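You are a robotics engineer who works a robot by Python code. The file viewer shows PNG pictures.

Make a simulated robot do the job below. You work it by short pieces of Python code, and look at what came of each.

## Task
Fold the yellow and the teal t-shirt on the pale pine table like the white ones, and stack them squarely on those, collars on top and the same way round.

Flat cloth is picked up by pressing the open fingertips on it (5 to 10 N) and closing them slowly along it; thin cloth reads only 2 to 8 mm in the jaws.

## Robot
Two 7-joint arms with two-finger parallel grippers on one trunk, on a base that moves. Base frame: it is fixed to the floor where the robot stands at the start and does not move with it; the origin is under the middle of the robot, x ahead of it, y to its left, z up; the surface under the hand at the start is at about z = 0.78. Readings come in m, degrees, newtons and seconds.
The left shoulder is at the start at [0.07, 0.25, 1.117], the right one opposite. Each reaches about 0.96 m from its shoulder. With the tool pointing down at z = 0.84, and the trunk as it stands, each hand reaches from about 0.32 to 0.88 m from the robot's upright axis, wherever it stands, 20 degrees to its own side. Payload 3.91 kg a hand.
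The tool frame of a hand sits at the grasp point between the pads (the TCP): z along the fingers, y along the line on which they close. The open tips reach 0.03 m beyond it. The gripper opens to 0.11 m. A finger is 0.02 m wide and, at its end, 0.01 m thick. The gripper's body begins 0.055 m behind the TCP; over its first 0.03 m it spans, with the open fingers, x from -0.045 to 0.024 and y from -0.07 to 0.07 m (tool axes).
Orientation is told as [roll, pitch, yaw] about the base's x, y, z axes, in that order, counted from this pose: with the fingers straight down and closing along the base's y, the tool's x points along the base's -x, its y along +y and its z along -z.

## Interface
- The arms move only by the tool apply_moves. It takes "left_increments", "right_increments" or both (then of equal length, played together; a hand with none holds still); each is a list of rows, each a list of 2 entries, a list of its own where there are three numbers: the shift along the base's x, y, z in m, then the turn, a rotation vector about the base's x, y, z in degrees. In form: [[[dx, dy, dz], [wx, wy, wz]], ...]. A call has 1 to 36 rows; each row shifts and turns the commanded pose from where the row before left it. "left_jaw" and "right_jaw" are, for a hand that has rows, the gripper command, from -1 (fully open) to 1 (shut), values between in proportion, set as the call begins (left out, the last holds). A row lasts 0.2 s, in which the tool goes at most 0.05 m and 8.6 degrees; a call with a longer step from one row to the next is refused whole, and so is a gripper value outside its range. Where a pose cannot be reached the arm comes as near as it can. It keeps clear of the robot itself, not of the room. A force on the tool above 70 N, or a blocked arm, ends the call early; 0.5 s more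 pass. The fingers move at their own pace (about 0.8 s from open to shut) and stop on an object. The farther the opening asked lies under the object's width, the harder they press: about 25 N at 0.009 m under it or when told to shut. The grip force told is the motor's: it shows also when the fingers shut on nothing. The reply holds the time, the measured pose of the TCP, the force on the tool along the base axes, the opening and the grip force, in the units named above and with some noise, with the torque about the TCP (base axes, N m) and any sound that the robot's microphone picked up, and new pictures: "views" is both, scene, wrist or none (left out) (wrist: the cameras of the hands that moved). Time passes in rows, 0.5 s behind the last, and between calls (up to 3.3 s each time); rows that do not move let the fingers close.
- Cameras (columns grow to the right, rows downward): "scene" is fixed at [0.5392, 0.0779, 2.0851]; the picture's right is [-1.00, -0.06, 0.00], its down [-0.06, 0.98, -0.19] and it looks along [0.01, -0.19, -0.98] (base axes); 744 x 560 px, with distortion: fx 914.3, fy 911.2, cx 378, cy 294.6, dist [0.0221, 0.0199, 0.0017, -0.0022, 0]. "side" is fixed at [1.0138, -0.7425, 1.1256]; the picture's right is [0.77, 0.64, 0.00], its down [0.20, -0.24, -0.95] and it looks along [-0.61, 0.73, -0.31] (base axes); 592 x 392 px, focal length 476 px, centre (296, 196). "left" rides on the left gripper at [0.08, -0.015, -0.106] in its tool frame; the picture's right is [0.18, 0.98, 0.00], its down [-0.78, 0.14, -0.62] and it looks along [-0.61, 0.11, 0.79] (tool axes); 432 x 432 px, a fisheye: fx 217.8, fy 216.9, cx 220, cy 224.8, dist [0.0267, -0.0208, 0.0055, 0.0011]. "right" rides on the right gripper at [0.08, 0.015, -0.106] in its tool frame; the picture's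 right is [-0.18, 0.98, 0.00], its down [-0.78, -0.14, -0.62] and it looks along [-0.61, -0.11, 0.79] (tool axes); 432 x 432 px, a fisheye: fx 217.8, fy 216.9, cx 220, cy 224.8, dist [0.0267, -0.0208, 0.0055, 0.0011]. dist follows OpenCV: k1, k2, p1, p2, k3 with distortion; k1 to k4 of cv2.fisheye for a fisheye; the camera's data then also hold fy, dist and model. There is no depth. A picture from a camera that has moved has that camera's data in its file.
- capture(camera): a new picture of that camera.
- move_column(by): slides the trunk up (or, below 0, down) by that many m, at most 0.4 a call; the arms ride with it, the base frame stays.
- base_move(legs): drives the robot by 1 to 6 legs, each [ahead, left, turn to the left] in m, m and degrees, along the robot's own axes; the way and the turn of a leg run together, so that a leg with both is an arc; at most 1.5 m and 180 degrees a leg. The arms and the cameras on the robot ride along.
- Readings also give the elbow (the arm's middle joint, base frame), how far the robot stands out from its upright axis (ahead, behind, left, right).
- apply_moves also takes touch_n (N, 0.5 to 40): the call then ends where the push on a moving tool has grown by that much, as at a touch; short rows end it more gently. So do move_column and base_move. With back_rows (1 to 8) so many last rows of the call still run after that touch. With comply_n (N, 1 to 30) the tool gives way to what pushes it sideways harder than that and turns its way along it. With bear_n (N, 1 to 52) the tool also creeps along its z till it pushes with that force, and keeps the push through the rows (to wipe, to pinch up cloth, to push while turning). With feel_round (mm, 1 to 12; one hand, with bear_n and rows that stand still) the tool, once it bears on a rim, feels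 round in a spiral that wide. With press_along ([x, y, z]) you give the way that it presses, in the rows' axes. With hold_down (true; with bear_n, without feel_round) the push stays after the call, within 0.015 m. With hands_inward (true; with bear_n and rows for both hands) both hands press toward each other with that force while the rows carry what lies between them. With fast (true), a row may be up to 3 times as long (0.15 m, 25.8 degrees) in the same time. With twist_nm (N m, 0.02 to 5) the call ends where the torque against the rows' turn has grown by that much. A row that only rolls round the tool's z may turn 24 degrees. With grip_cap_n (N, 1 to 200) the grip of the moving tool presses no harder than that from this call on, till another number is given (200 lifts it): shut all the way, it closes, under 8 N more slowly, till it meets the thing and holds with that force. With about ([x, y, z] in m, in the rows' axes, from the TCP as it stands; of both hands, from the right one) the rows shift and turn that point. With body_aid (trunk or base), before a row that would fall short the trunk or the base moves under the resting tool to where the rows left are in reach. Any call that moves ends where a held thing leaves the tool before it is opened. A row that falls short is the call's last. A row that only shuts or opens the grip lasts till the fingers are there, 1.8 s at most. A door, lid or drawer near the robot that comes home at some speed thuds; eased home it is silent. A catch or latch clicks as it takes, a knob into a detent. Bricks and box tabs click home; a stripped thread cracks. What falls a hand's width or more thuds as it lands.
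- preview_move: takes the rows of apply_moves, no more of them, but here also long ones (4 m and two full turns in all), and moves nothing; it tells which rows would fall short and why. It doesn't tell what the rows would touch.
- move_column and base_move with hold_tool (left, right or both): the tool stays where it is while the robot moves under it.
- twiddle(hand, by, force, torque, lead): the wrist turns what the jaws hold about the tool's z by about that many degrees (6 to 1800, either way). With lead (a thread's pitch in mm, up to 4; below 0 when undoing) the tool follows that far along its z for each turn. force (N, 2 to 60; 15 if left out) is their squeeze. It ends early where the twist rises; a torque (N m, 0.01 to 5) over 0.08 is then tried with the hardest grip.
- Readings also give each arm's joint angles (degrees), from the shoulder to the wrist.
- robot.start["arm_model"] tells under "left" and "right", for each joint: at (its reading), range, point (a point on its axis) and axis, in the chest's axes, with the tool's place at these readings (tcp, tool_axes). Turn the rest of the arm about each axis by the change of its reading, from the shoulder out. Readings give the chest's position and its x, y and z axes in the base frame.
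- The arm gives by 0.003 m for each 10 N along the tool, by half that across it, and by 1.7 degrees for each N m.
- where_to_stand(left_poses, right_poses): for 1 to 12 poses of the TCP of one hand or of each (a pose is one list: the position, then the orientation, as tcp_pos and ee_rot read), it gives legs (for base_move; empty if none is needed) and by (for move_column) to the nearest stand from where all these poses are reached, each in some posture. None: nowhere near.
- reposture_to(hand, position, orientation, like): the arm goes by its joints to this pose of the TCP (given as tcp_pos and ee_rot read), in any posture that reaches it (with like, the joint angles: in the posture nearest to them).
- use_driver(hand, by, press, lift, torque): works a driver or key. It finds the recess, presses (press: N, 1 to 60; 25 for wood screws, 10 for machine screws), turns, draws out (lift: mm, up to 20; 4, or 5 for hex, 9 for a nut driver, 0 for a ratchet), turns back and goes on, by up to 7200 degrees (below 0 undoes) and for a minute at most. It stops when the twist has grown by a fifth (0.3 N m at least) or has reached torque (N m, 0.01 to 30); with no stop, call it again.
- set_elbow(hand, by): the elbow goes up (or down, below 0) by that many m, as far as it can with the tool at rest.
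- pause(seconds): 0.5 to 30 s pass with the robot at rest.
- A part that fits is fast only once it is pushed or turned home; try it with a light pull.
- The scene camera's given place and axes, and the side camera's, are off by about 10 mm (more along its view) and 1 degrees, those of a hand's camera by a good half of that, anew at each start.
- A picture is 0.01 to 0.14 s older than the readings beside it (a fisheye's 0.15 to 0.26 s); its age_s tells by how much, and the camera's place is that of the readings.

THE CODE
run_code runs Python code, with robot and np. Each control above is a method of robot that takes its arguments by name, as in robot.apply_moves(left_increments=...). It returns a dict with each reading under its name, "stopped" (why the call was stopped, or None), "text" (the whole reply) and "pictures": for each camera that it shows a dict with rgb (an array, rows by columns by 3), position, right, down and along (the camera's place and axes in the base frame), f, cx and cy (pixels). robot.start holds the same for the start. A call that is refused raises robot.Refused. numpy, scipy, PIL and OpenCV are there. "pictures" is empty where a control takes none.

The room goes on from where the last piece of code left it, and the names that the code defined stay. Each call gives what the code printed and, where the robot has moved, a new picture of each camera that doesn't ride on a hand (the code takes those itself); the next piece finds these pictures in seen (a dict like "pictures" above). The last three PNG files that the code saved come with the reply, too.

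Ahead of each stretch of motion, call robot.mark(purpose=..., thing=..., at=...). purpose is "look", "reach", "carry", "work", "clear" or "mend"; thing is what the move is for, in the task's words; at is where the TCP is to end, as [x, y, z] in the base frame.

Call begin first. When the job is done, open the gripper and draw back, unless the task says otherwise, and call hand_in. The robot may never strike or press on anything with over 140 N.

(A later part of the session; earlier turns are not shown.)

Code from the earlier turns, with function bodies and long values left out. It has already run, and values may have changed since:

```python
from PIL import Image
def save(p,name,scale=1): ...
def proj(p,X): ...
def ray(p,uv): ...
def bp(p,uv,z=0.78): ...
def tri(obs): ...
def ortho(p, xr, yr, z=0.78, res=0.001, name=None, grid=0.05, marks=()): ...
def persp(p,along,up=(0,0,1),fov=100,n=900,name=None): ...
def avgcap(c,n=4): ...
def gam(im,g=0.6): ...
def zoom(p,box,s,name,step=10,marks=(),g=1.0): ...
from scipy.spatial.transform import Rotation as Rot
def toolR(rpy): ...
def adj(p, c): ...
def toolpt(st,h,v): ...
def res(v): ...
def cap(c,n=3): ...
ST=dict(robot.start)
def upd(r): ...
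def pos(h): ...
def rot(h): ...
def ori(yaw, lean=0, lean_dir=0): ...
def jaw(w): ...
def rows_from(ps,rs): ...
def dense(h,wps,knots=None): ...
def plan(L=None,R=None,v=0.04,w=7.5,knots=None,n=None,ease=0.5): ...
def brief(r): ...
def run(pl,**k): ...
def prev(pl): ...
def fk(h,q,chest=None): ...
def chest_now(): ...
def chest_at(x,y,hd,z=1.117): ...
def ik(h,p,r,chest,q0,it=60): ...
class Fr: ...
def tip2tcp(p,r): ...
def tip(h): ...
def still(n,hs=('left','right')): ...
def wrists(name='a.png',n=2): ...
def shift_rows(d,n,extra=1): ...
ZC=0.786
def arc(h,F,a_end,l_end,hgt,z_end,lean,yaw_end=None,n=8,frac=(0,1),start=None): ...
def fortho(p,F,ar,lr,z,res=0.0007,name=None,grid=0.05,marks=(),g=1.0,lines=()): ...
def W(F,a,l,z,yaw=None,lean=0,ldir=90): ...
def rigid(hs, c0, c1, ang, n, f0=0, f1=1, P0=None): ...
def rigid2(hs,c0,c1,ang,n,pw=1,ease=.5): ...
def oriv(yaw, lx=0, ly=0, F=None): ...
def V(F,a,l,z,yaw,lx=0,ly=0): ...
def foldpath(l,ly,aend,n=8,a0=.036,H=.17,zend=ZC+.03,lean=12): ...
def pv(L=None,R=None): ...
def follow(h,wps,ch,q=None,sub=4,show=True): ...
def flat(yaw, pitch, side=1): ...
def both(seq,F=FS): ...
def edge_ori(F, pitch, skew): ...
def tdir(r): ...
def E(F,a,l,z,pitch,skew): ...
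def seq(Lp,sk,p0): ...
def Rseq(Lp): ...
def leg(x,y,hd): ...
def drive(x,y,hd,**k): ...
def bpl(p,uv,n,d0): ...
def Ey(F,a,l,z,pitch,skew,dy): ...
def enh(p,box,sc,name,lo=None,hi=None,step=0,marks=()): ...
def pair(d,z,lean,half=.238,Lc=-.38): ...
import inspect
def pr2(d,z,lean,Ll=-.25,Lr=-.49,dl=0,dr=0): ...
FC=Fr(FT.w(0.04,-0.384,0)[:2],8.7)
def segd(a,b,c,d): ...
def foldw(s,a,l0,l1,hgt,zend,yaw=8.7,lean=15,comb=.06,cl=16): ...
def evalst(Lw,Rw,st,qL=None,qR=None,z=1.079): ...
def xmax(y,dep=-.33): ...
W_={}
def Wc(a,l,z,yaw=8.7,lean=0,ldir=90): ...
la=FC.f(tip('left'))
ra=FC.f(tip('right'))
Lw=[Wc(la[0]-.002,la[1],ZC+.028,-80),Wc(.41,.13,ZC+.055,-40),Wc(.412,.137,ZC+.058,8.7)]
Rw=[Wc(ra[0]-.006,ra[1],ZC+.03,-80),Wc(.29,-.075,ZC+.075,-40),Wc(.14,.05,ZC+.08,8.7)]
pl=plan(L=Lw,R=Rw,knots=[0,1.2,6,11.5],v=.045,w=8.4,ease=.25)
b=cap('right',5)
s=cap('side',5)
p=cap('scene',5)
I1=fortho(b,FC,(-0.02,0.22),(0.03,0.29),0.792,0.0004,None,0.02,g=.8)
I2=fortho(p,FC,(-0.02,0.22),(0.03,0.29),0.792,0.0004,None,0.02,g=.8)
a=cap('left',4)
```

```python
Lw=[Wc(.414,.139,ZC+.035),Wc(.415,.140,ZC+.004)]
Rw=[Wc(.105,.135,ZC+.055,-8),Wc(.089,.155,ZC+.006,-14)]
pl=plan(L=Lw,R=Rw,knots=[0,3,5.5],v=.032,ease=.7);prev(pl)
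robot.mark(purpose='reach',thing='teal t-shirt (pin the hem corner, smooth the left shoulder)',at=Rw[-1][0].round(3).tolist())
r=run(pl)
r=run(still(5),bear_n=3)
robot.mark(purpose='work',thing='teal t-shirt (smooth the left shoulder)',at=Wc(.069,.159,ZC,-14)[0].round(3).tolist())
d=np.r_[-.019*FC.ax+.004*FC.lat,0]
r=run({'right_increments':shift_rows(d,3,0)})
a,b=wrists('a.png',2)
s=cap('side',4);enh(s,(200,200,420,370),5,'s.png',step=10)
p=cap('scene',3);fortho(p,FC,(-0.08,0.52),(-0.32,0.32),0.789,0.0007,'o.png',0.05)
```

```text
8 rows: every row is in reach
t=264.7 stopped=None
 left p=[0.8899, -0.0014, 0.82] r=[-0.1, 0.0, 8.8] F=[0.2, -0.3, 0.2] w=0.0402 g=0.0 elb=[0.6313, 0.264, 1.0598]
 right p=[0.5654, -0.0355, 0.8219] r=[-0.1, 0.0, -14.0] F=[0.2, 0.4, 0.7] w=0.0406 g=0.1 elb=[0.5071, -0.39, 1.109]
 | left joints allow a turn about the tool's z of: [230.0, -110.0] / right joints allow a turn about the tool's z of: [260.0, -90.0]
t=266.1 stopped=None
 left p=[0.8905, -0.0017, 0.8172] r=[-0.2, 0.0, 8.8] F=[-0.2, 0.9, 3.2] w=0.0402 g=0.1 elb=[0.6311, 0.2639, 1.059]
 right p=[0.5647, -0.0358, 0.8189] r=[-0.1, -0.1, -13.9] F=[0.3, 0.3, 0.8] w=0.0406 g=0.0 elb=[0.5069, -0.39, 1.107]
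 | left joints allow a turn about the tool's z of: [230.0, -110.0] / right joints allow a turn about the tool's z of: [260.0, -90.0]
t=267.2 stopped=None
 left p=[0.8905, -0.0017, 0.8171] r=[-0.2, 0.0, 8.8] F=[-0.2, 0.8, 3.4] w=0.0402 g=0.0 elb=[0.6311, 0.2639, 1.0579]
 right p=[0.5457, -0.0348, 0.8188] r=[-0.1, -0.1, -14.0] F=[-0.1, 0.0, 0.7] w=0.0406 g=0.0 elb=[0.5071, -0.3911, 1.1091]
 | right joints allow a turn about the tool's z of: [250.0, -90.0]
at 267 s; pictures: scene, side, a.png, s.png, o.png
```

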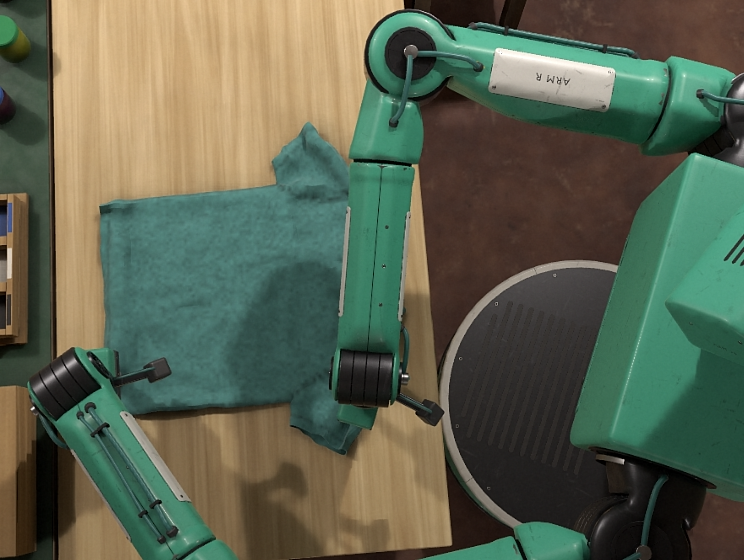

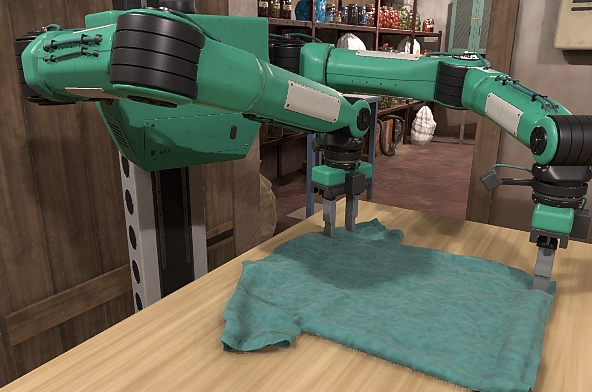

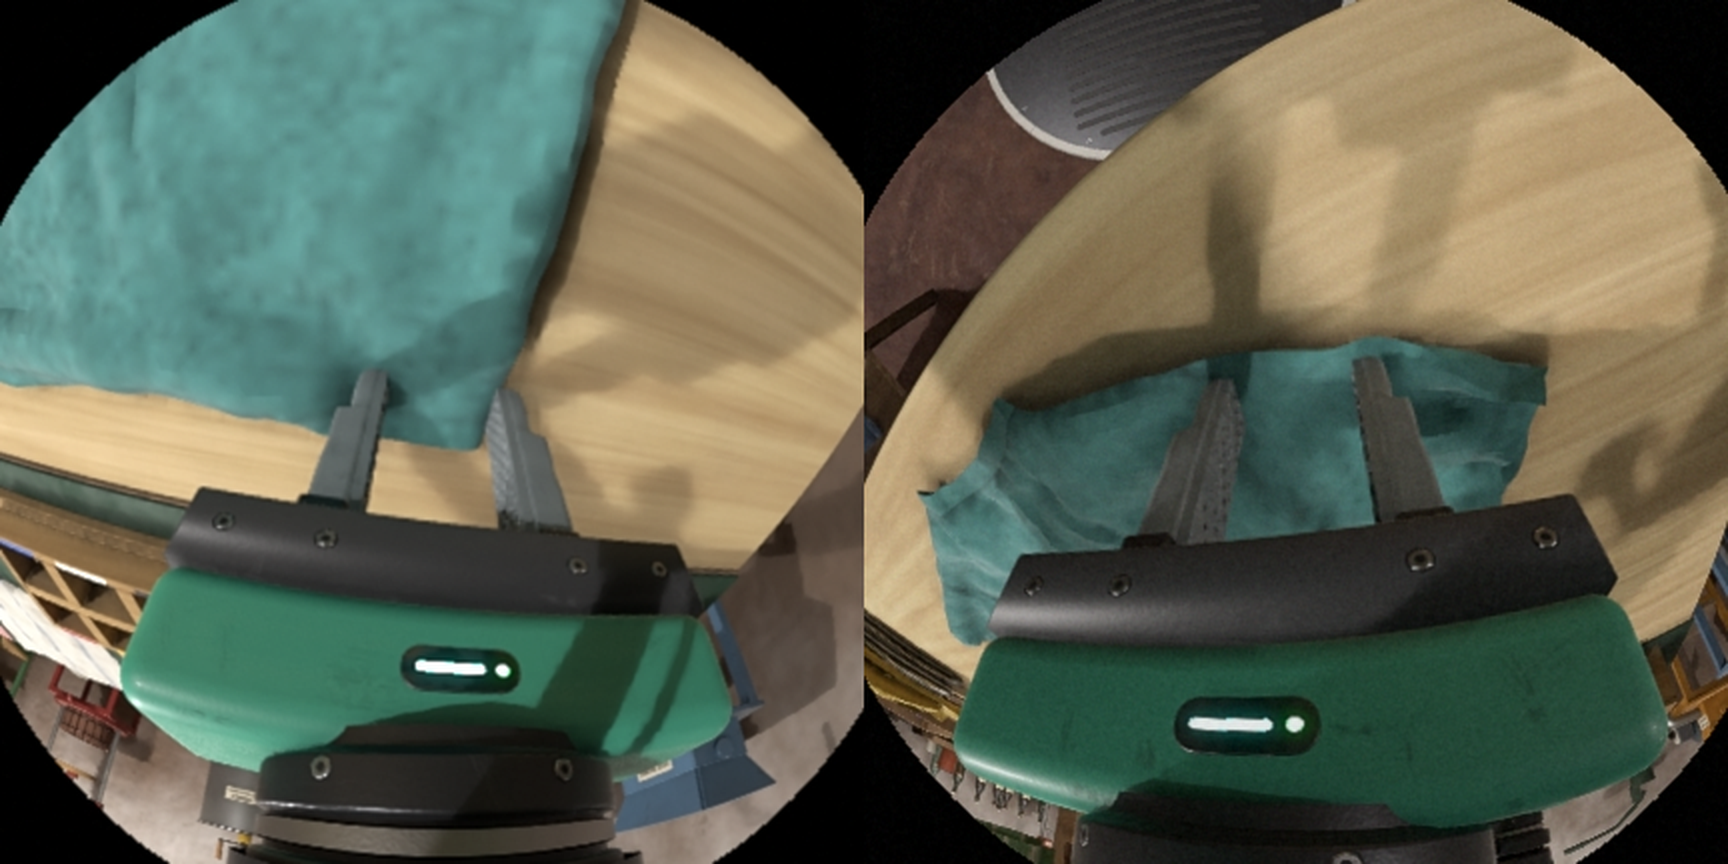

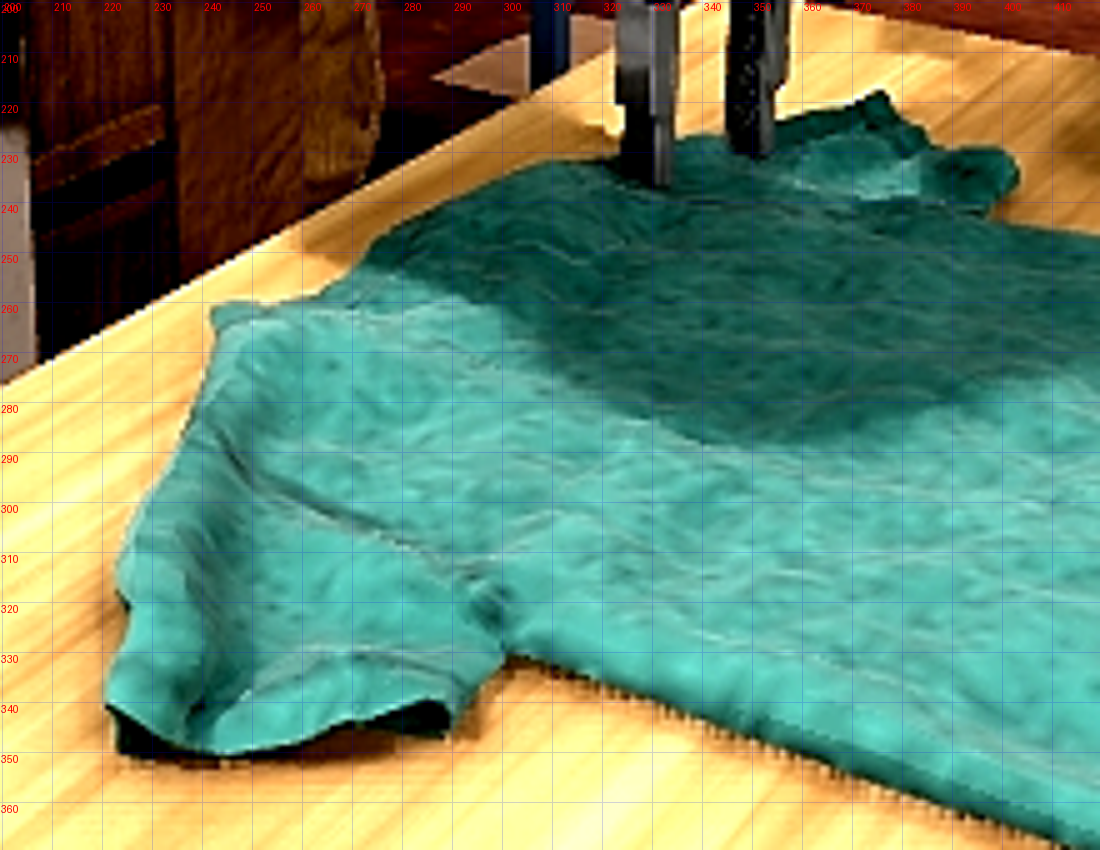

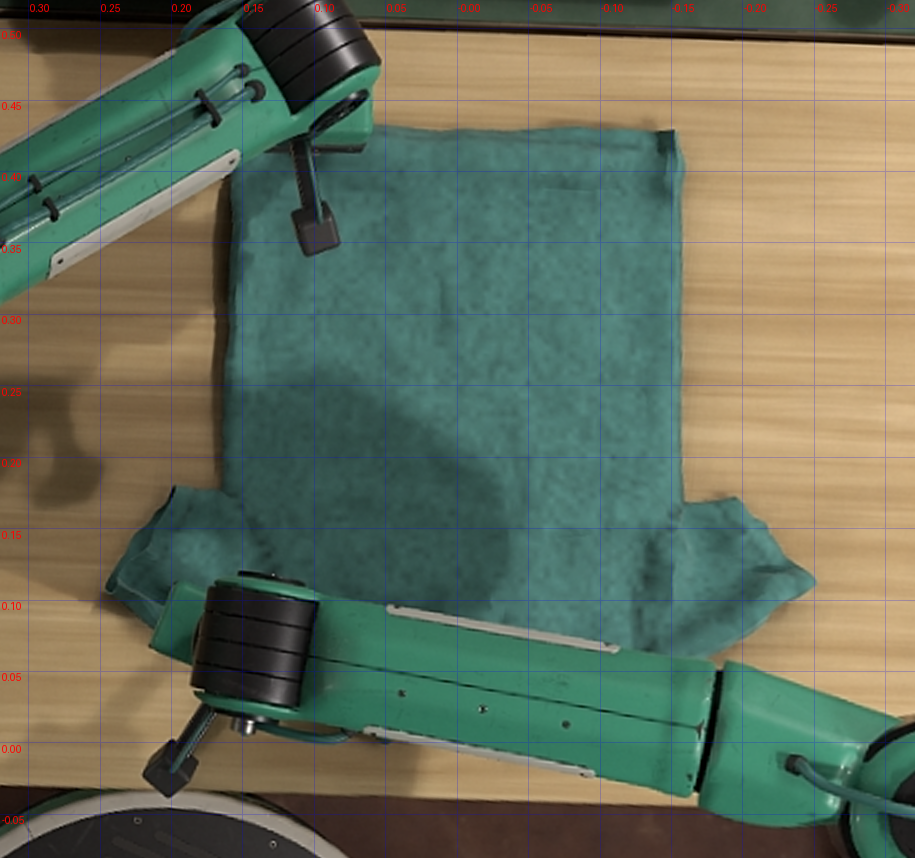

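```python
Rw=[Wc(.072,.161,ZC+.028,-12),Wc(.10,.19,ZC+.045,0),Wc(.12,.208,ZC+.035)]
pl=plan(R=Rw,knots=[0,1.3,3,4.6],v=.032,ease=.5);prev(pl)
robot.mark(purpose='reach',thing='teal t-shirt (left sleeve tip)',at=Wc(.12,.208,ZC)[0].round(3).tolist())
r=run(pl)
a,b=wrists('a.png',3)
fortho(b,FC,(-0.02,0.22),(0.03,0.29),0.792,0.0003,'o.png',0.02,g=.8,marks=[FC.f(tip('right'))])
Lw=arc('left',FC,.415,.069,.028,ZC+.017,15,start=FC.w(.415,.124,ZC));Rw=arc('right',FC,.115,-.012,.085,ZC+.026,15,start=FC.w(.12,.192,ZC))
pv([Wc(.415,.124,ZC)]+Lw+[Wc(.415,.065,ZC+.021,8.7,18),Wc(.415,.004,ZC+.021,8.7,18)],[Wc(.12,.208,ZC)]+Rw+[Wc(.115,-.016,ZC+.028,8.7,15),Wc(.115,-.075,ZC+.026,8.7,15)])
```

```text
6 rows: every row is in reach
t=268.8 stopped=None
 left p=[0.8905, -0.0018, 0.817] r=[-0.2, 0.0, 8.8] F=[-0.1, 0.1, 3.5] w=0.0402 g=0.2 elb=[0.631, 0.263, 1.0588]
 right p=[0.5885, 0.0226, 0.8507] r=[-0.1, 0.2, 8.7] F=[0.0, 0.2, 0.6] w=0.0406 g=0.1 elb=[0.5109, -0.3349, 1.1099]
 | right joints allow a turn about the tool's z of: [280.0, -60.0]
11 rows: every row is in reach
at 269 s; pictures: scene, side, a.png, o.png
```

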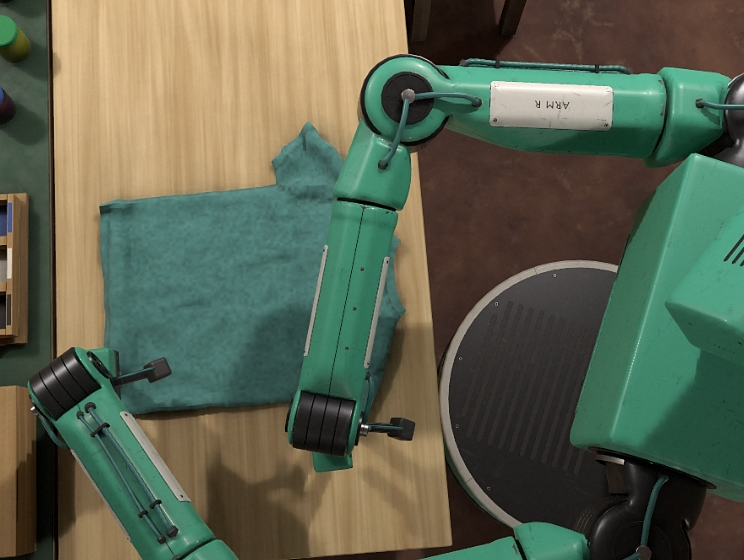

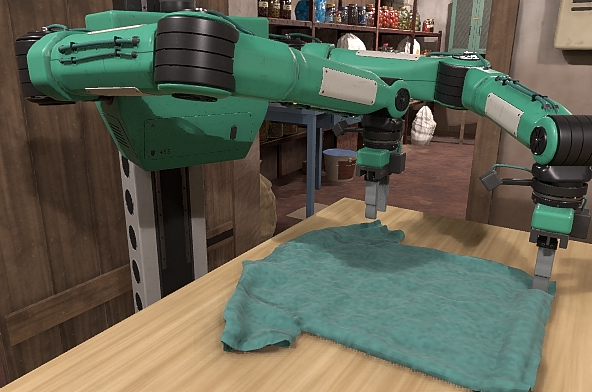

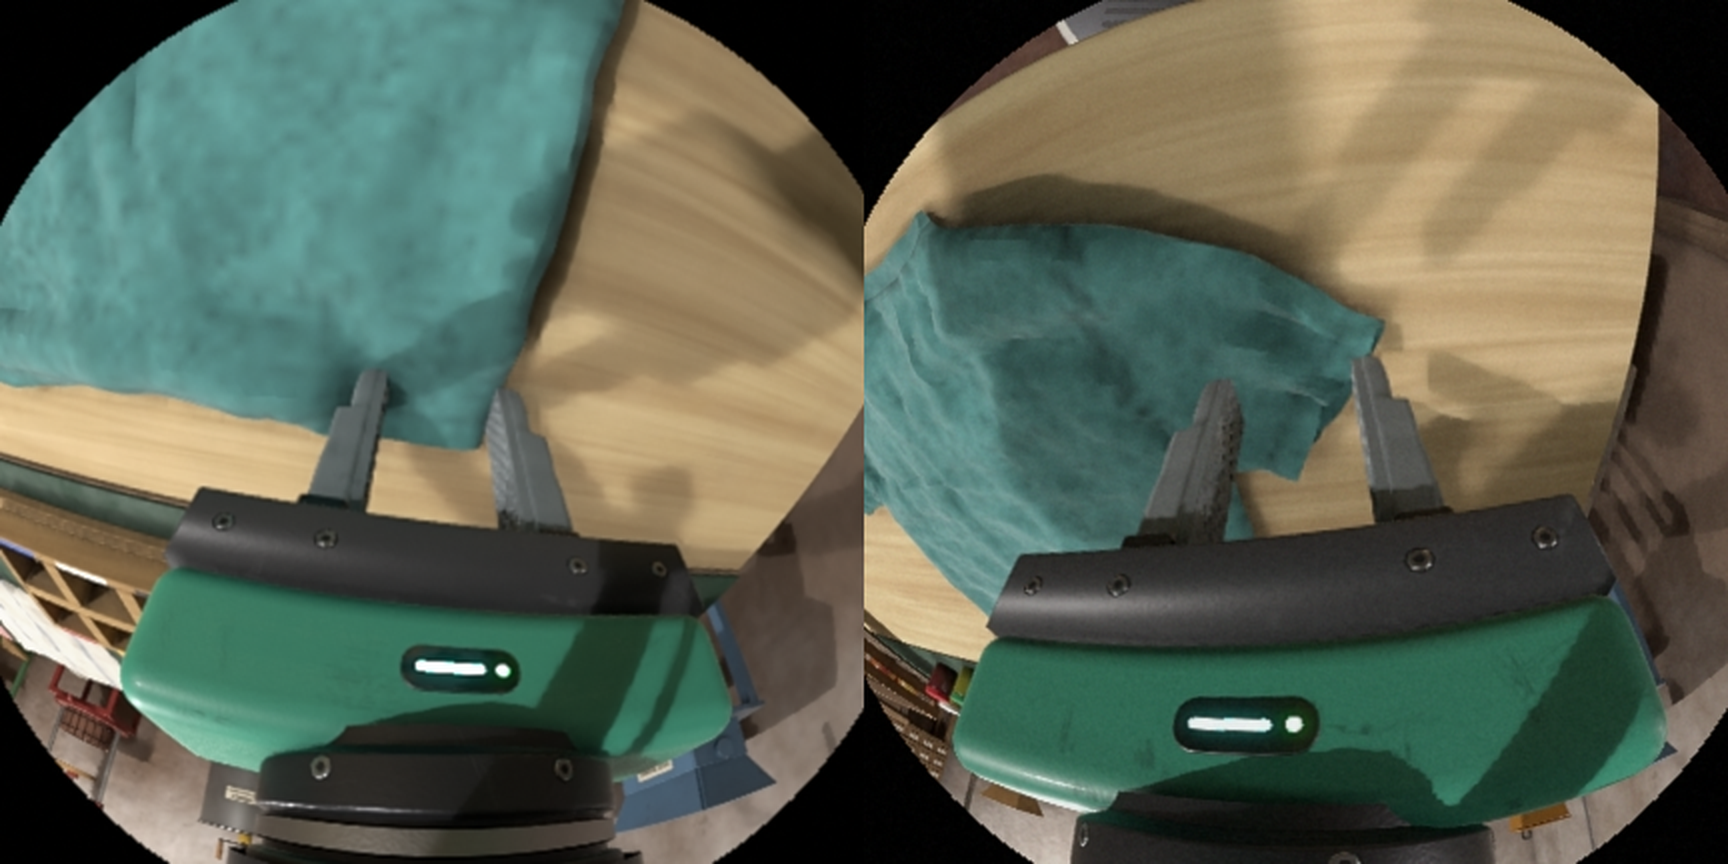

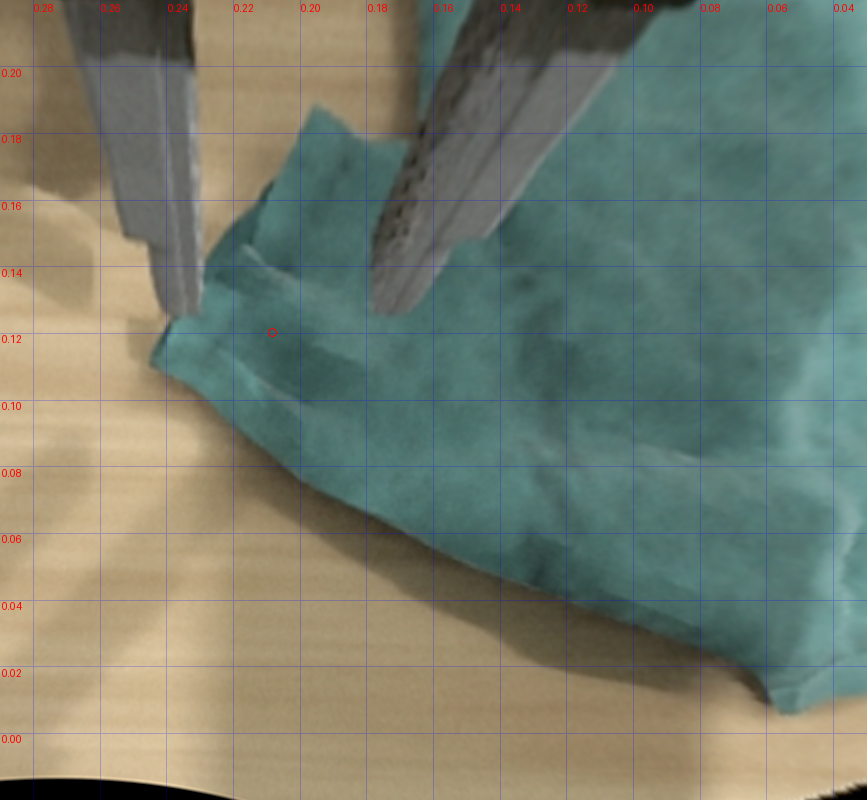

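```python
r=run(plan(R=[Wc(.118,.211,ZC+.005)],v=.018))
r=run(still(5),bear_n=7)
d=np.r_[-0.016*FC.lat,0]
rows=shift_rows(d,2,4)
robot.mark(purpose='work',thing='teal t-shirt (pinch the left side)',at=(pos('right')+d).round(3).tolist())
r=run({'left_increments':rows,'right_increments':rows},bear_n=7,left_jaw=1,right_jaw=1,grip_cap_n=25)
a,b=wrists('a.png',2)
print(FC.f(tip('left')),FC.f(tip('right')),tip('left')[2],tip('right')[2])
p=cap('scene',3);fortho(p,FC,(-0.08,0.52),(-0.32,0.32),0.789,0.0007,'o.png',0.05)
```

```text
t=269.6 stopped=None
 left p=[0.8904, -0.0019, 0.8171] r=[-0.2, 0.0, 8.8] F=[0.1, 0.5, 3.1] w=0.0402 g=0.1 elb=[0.631, 0.2641, 1.0589]
 right p=[0.5857, 0.0248, 0.8213] r=[0.3, -0.3, 8.6] F=[0.1, 0.3, 0.7] w=0.0406 g=0.0 elb=[0.511, -0.3321, 1.0941]
 | right joints allow a turn about the tool's z of: [280.0, -60.0]
t=270.8 stopped=None
 left p=[0.8904, -0.0018, 0.8168] r=[-0.4, -0.1, 8.8] F=[-0.2, 0.6, 6.7] w=0.0402 g=0.1 elb=[0.6309, 0.2639, 1.058]
 right p=[0.5858, 0.0248, 0.8165] r=[0.3, -0.4, 8.6] F=[-0.1, 0.4, 8.5] w=0.0406 g=0.1 elb=[0.512, -0.332, 1.0907]
 | left joints allow a turn about the tool's z of: [230.0, -110.0] / right joints allow a turn about the tool's z of: [280.0, -60.0]
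t=272.3 stopped=None
 left p=[0.8926, -0.0178, 0.8168] r=[-0.2, -0.2, 8.7] F=[-0.1, 0.2, 7.7] w=0.0039 g=24.7 elb=[0.635, 0.2491, 1.0559]
 right p=[0.5877, 0.0093, 0.8166] r=[0.4, -0.4, 8.7] F=[0.5, 0.3, 7.2] w=0.0039 g=9.6 elb=[0.5111, -0.346, 1.092]
 | left joints allow a turn about the tool's z of: [230.0, -110.0] / right joints allow a turn about the tool's z of: [280.0, -60.0]
[0.4148114  0.12233784] [0.1176235  0.19555961] 0.786800365539419 0.7866014621398604
at 272 s; pictures: scene, side, a.png, o.png
```

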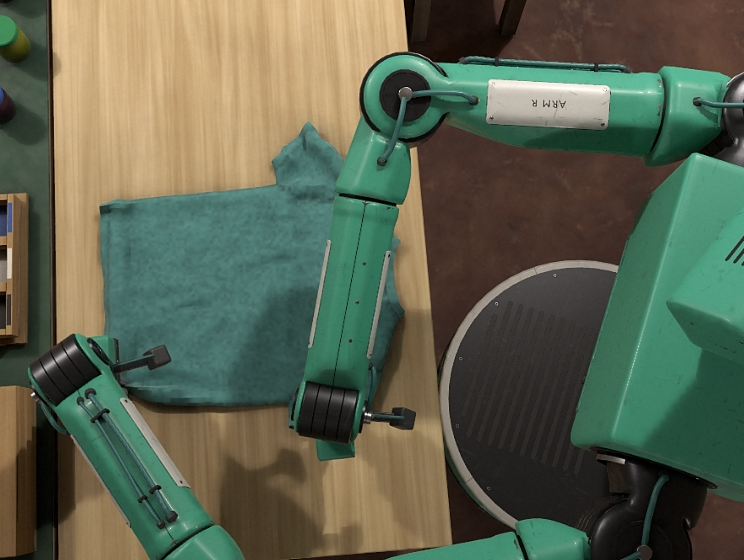

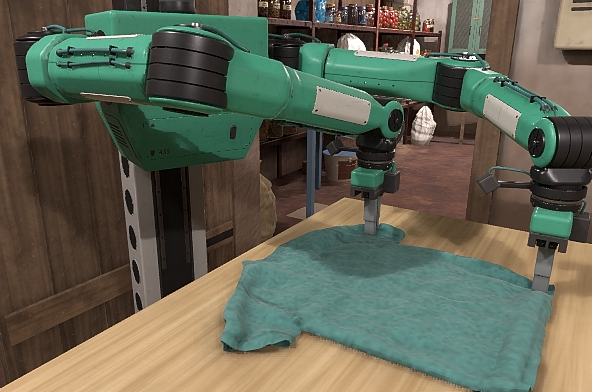

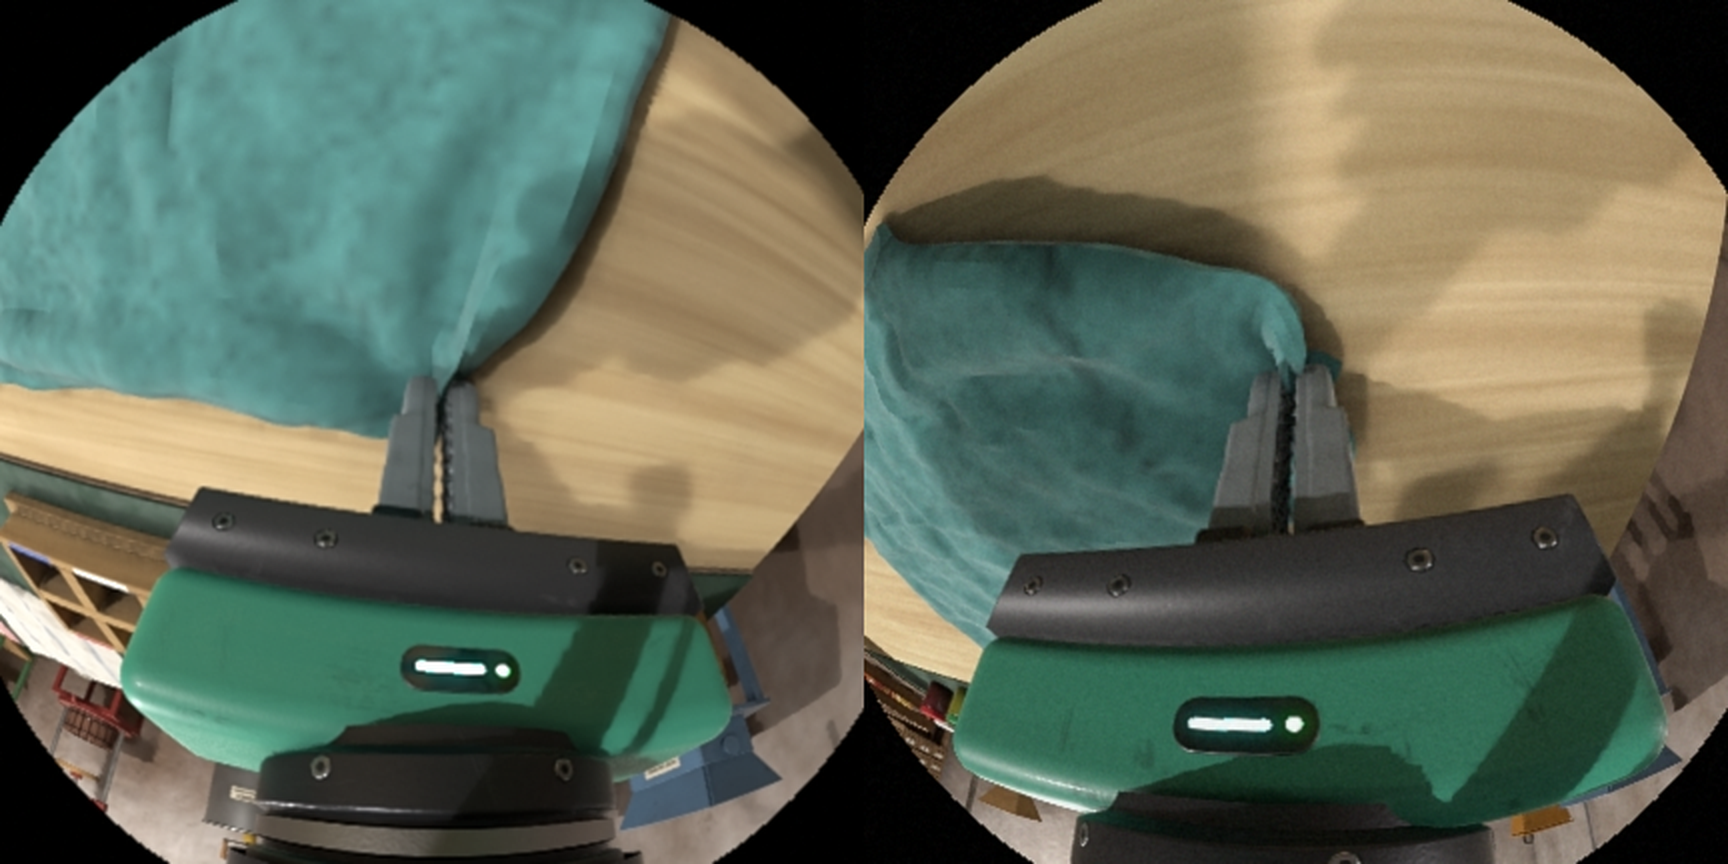

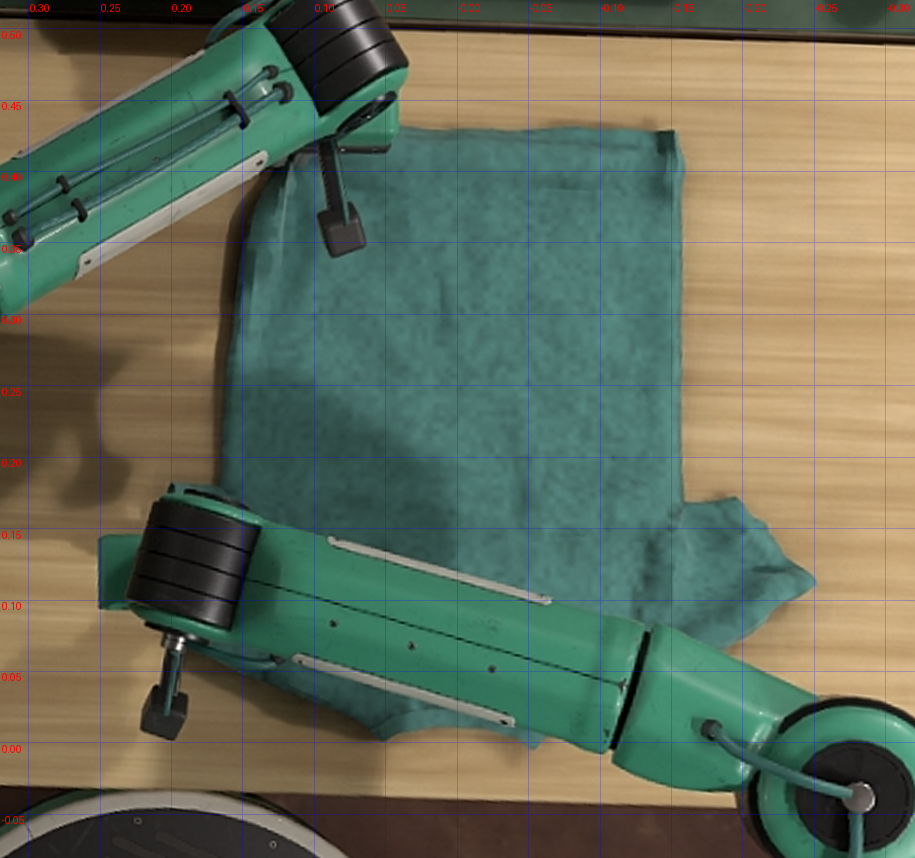

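```python
Lw=arc('left',FC,.415,.066,.028,ZC+.017,15);Rw=arc('right',FC,.109,-.014,.085,ZC+.026,15)
pl=plan(L=Lw,R=Rw,knots=np.arange(9),v=.028);prev(pl)
robot.mark(purpose='work',thing='teal t-shirt (fold the left side in)',at=Rw[-1][0].round(3).tolist())
r=run(pl)
a,b=wrists('a.png',2)
p=cap('scene',3);fortho(p,FC,(-0.08,0.52),(-0.32,0.32),0.792,0.0007,'o.png',0.05,lines=[[(0,.087),(.45,.087)],[(0,-.087),(.45,-.087)]])
s=cap('side',4);enh(s,(200,170,592,392),3,'s.png',step=0)
```

```text
14 rows: every row is in reach
t=276.4 stopped=None
 left p=[0.9029, -0.0809, 0.8292] r=[15.2, 0.1, 8.9] F=[-0.1, -0.9, 0.7] w=0.0039 g=24.9 elb=[0.6491, 0.1339, 1.066]
 right p=[0.6126, -0.2069, 0.8379] r=[14.8, 0.4, 8.8] F=[0.5, 0.5, 0.3] w=0.0039 g=9.5 elb=[0.433, -0.573, 1.0692]
 | left joints allow a turn about the tool's z of: [220.0, -110.0] / right joints allow a turn about the tool's z of: [330.0, -40.0]
at 276 s; pictures: scene, side, a.png, o.png, s.png
```

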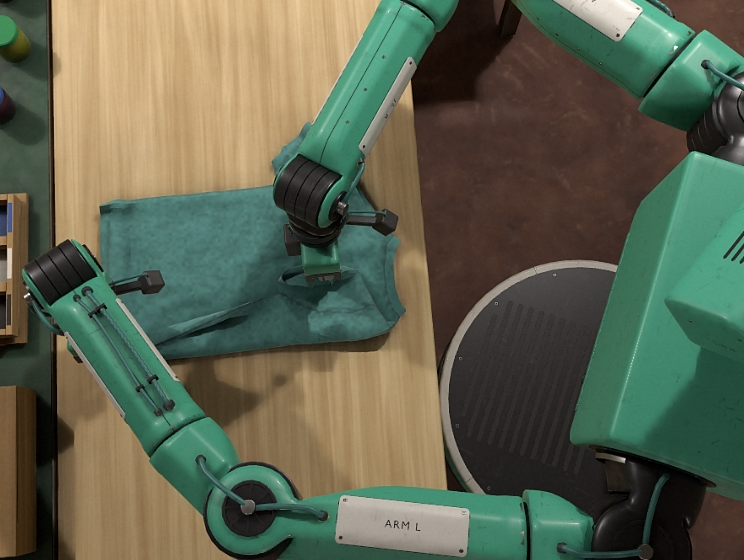

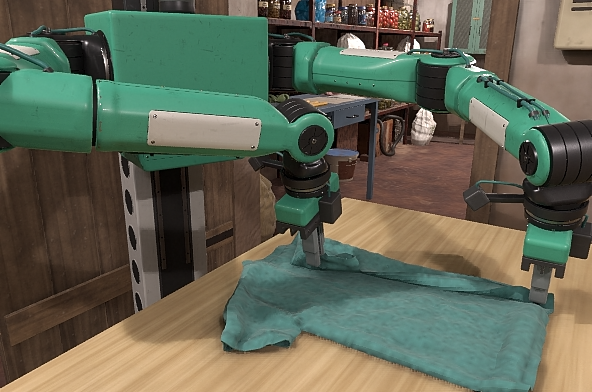

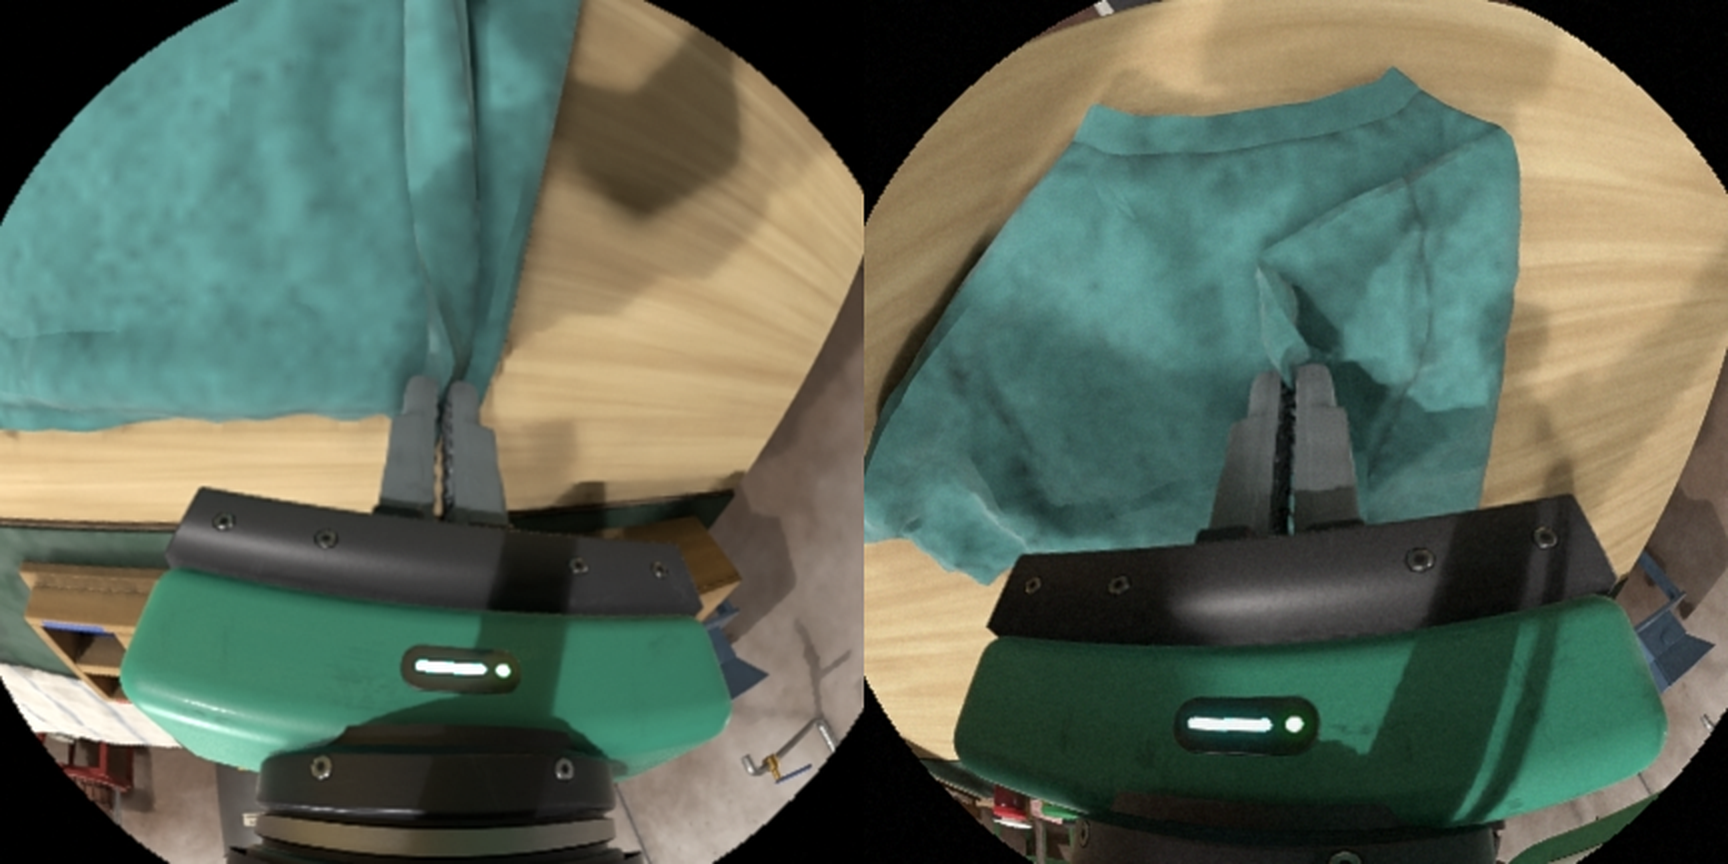

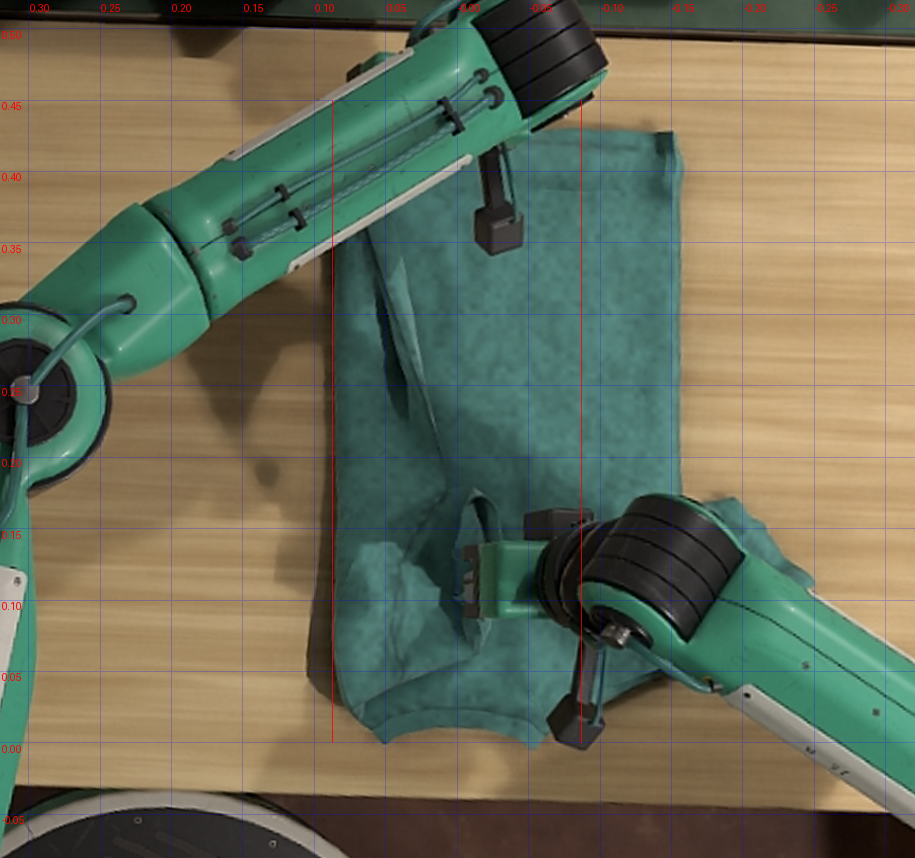

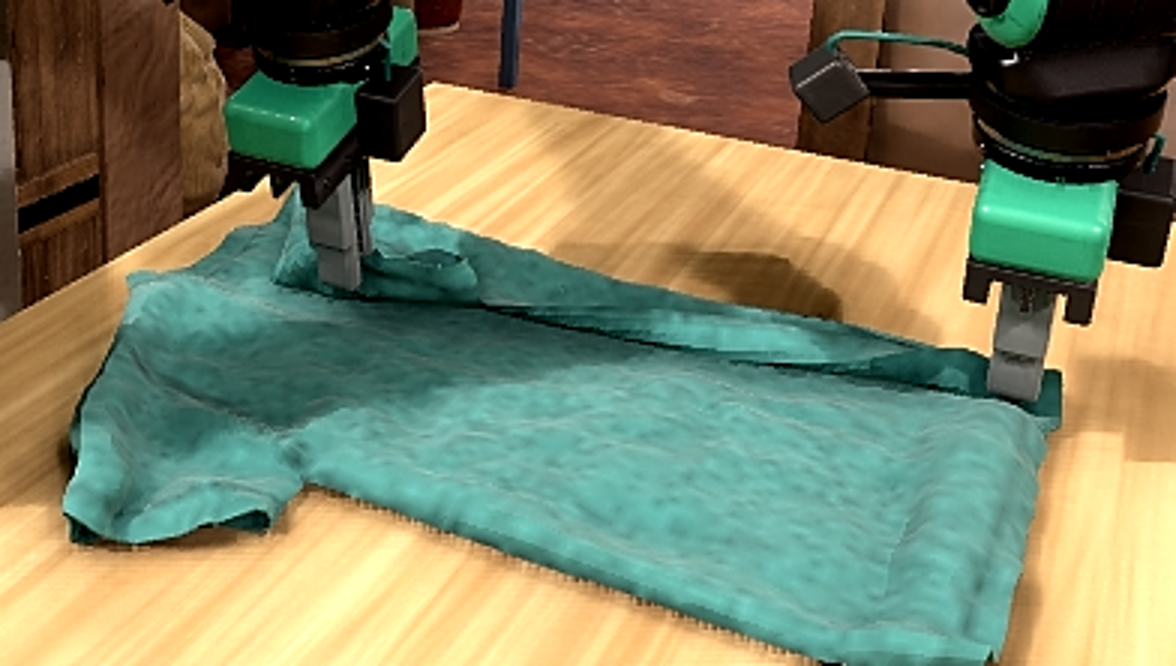

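```python
def ride_inv(wp,st1):
    x0,y0,h0=ST['robot x, y, heading'];Rz=Rot.from_euler('z',h0-st1[2],degrees=True)
    return (np.r_[x0,y0,0]+Rz.apply(wp[0]-np.r_[st1[0],st1[1],0]),Rz*wp[1])
st1=(0.124,-0.165,-21)
Lg=ride_inv(Wc(.411,-.137,ZC+.06),st1);Rg=ride_inv(Wc(.125,-.218,ZC+.065),st1)
print(FC.f(Lg[0]),FC.f(Rg[0]))
Lw=[Wc(.415,.066,ZC+.019),Wc(.415,.061,ZC+.019,8.7,18),Wc(.415,.005,ZC+.019,8.7,18),Wc(.414,.002,ZC+.045,10,10),Lg]
Rw=[Wc(.109,-.011,ZC+.026),Wc(.109,-.015,ZC+.022,8.7,15),Wc(.109,-.076,ZC+.020,8.7,15),Wc(.112,-.083,ZC+.048,10,9),Rg]
pl=plan(L=Lw,R=Rw,knots=[0,1.6,3.6,6,7.3,8.7],v=.03,w=8.3,ease=.1);prev(pl)
print(evalst(*W_[-1],st1)[:4])
robot.mark(purpose='clear',thing='teal t-shirt (let go and stroke the folded side flat)',at=Rw[-2][0].round(3).tolist())
r=run(pl,left_jaw=jaw(.04),right_jaw=jaw(.04),grip_cap_n=200)
a,b=wrists('a.png',2)
p=cap('scene',3);fortho(p,FC,(-0.08,0.52),(-0.32,0.32),0.792,0.0007,'o.png',0.05,lines=[[(0,.087),(.45,.087)],[(0,-.087),(.45,-.087)]])
s=cap('side',4);enh(s,(200,170,592,392),3,'s.png',step=0)
```

```text
[0.43108269 0.02659667] [ 0.15378744 -0.08047502]
11 rows: every row is in reach
(np.float64(0.00021021464829846037), np.float64(0.18383550988271607), np.float64(41.691183251611655), np.float64(-14.43308401879856))
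t=279.1 stopped=None
 left p=[0.9234, -0.1096, 0.8762] r=[-0.2, 0.1, 13.8] F=[0.0, -0.1, 0.2] w=0.0398 g=0.1 elb=[0.6501, 0.1481, 1.08]
 right p=[0.6658, -0.2578, 0.8814] r=[0.4, 0.1, 14.0] F=[-0.2, 0.4, 0.1] w=0.0398 g=0.1 elb=[0.4433, -0.5541, 1.1241]
 | left joints allow a turn about the tool's z of: [230.0, -110.0] / right joints allow a turn about the tool's z of: [330.0, -30.0]
at 279 s; pictures: scene, side, a.png, o.png, s.png
```

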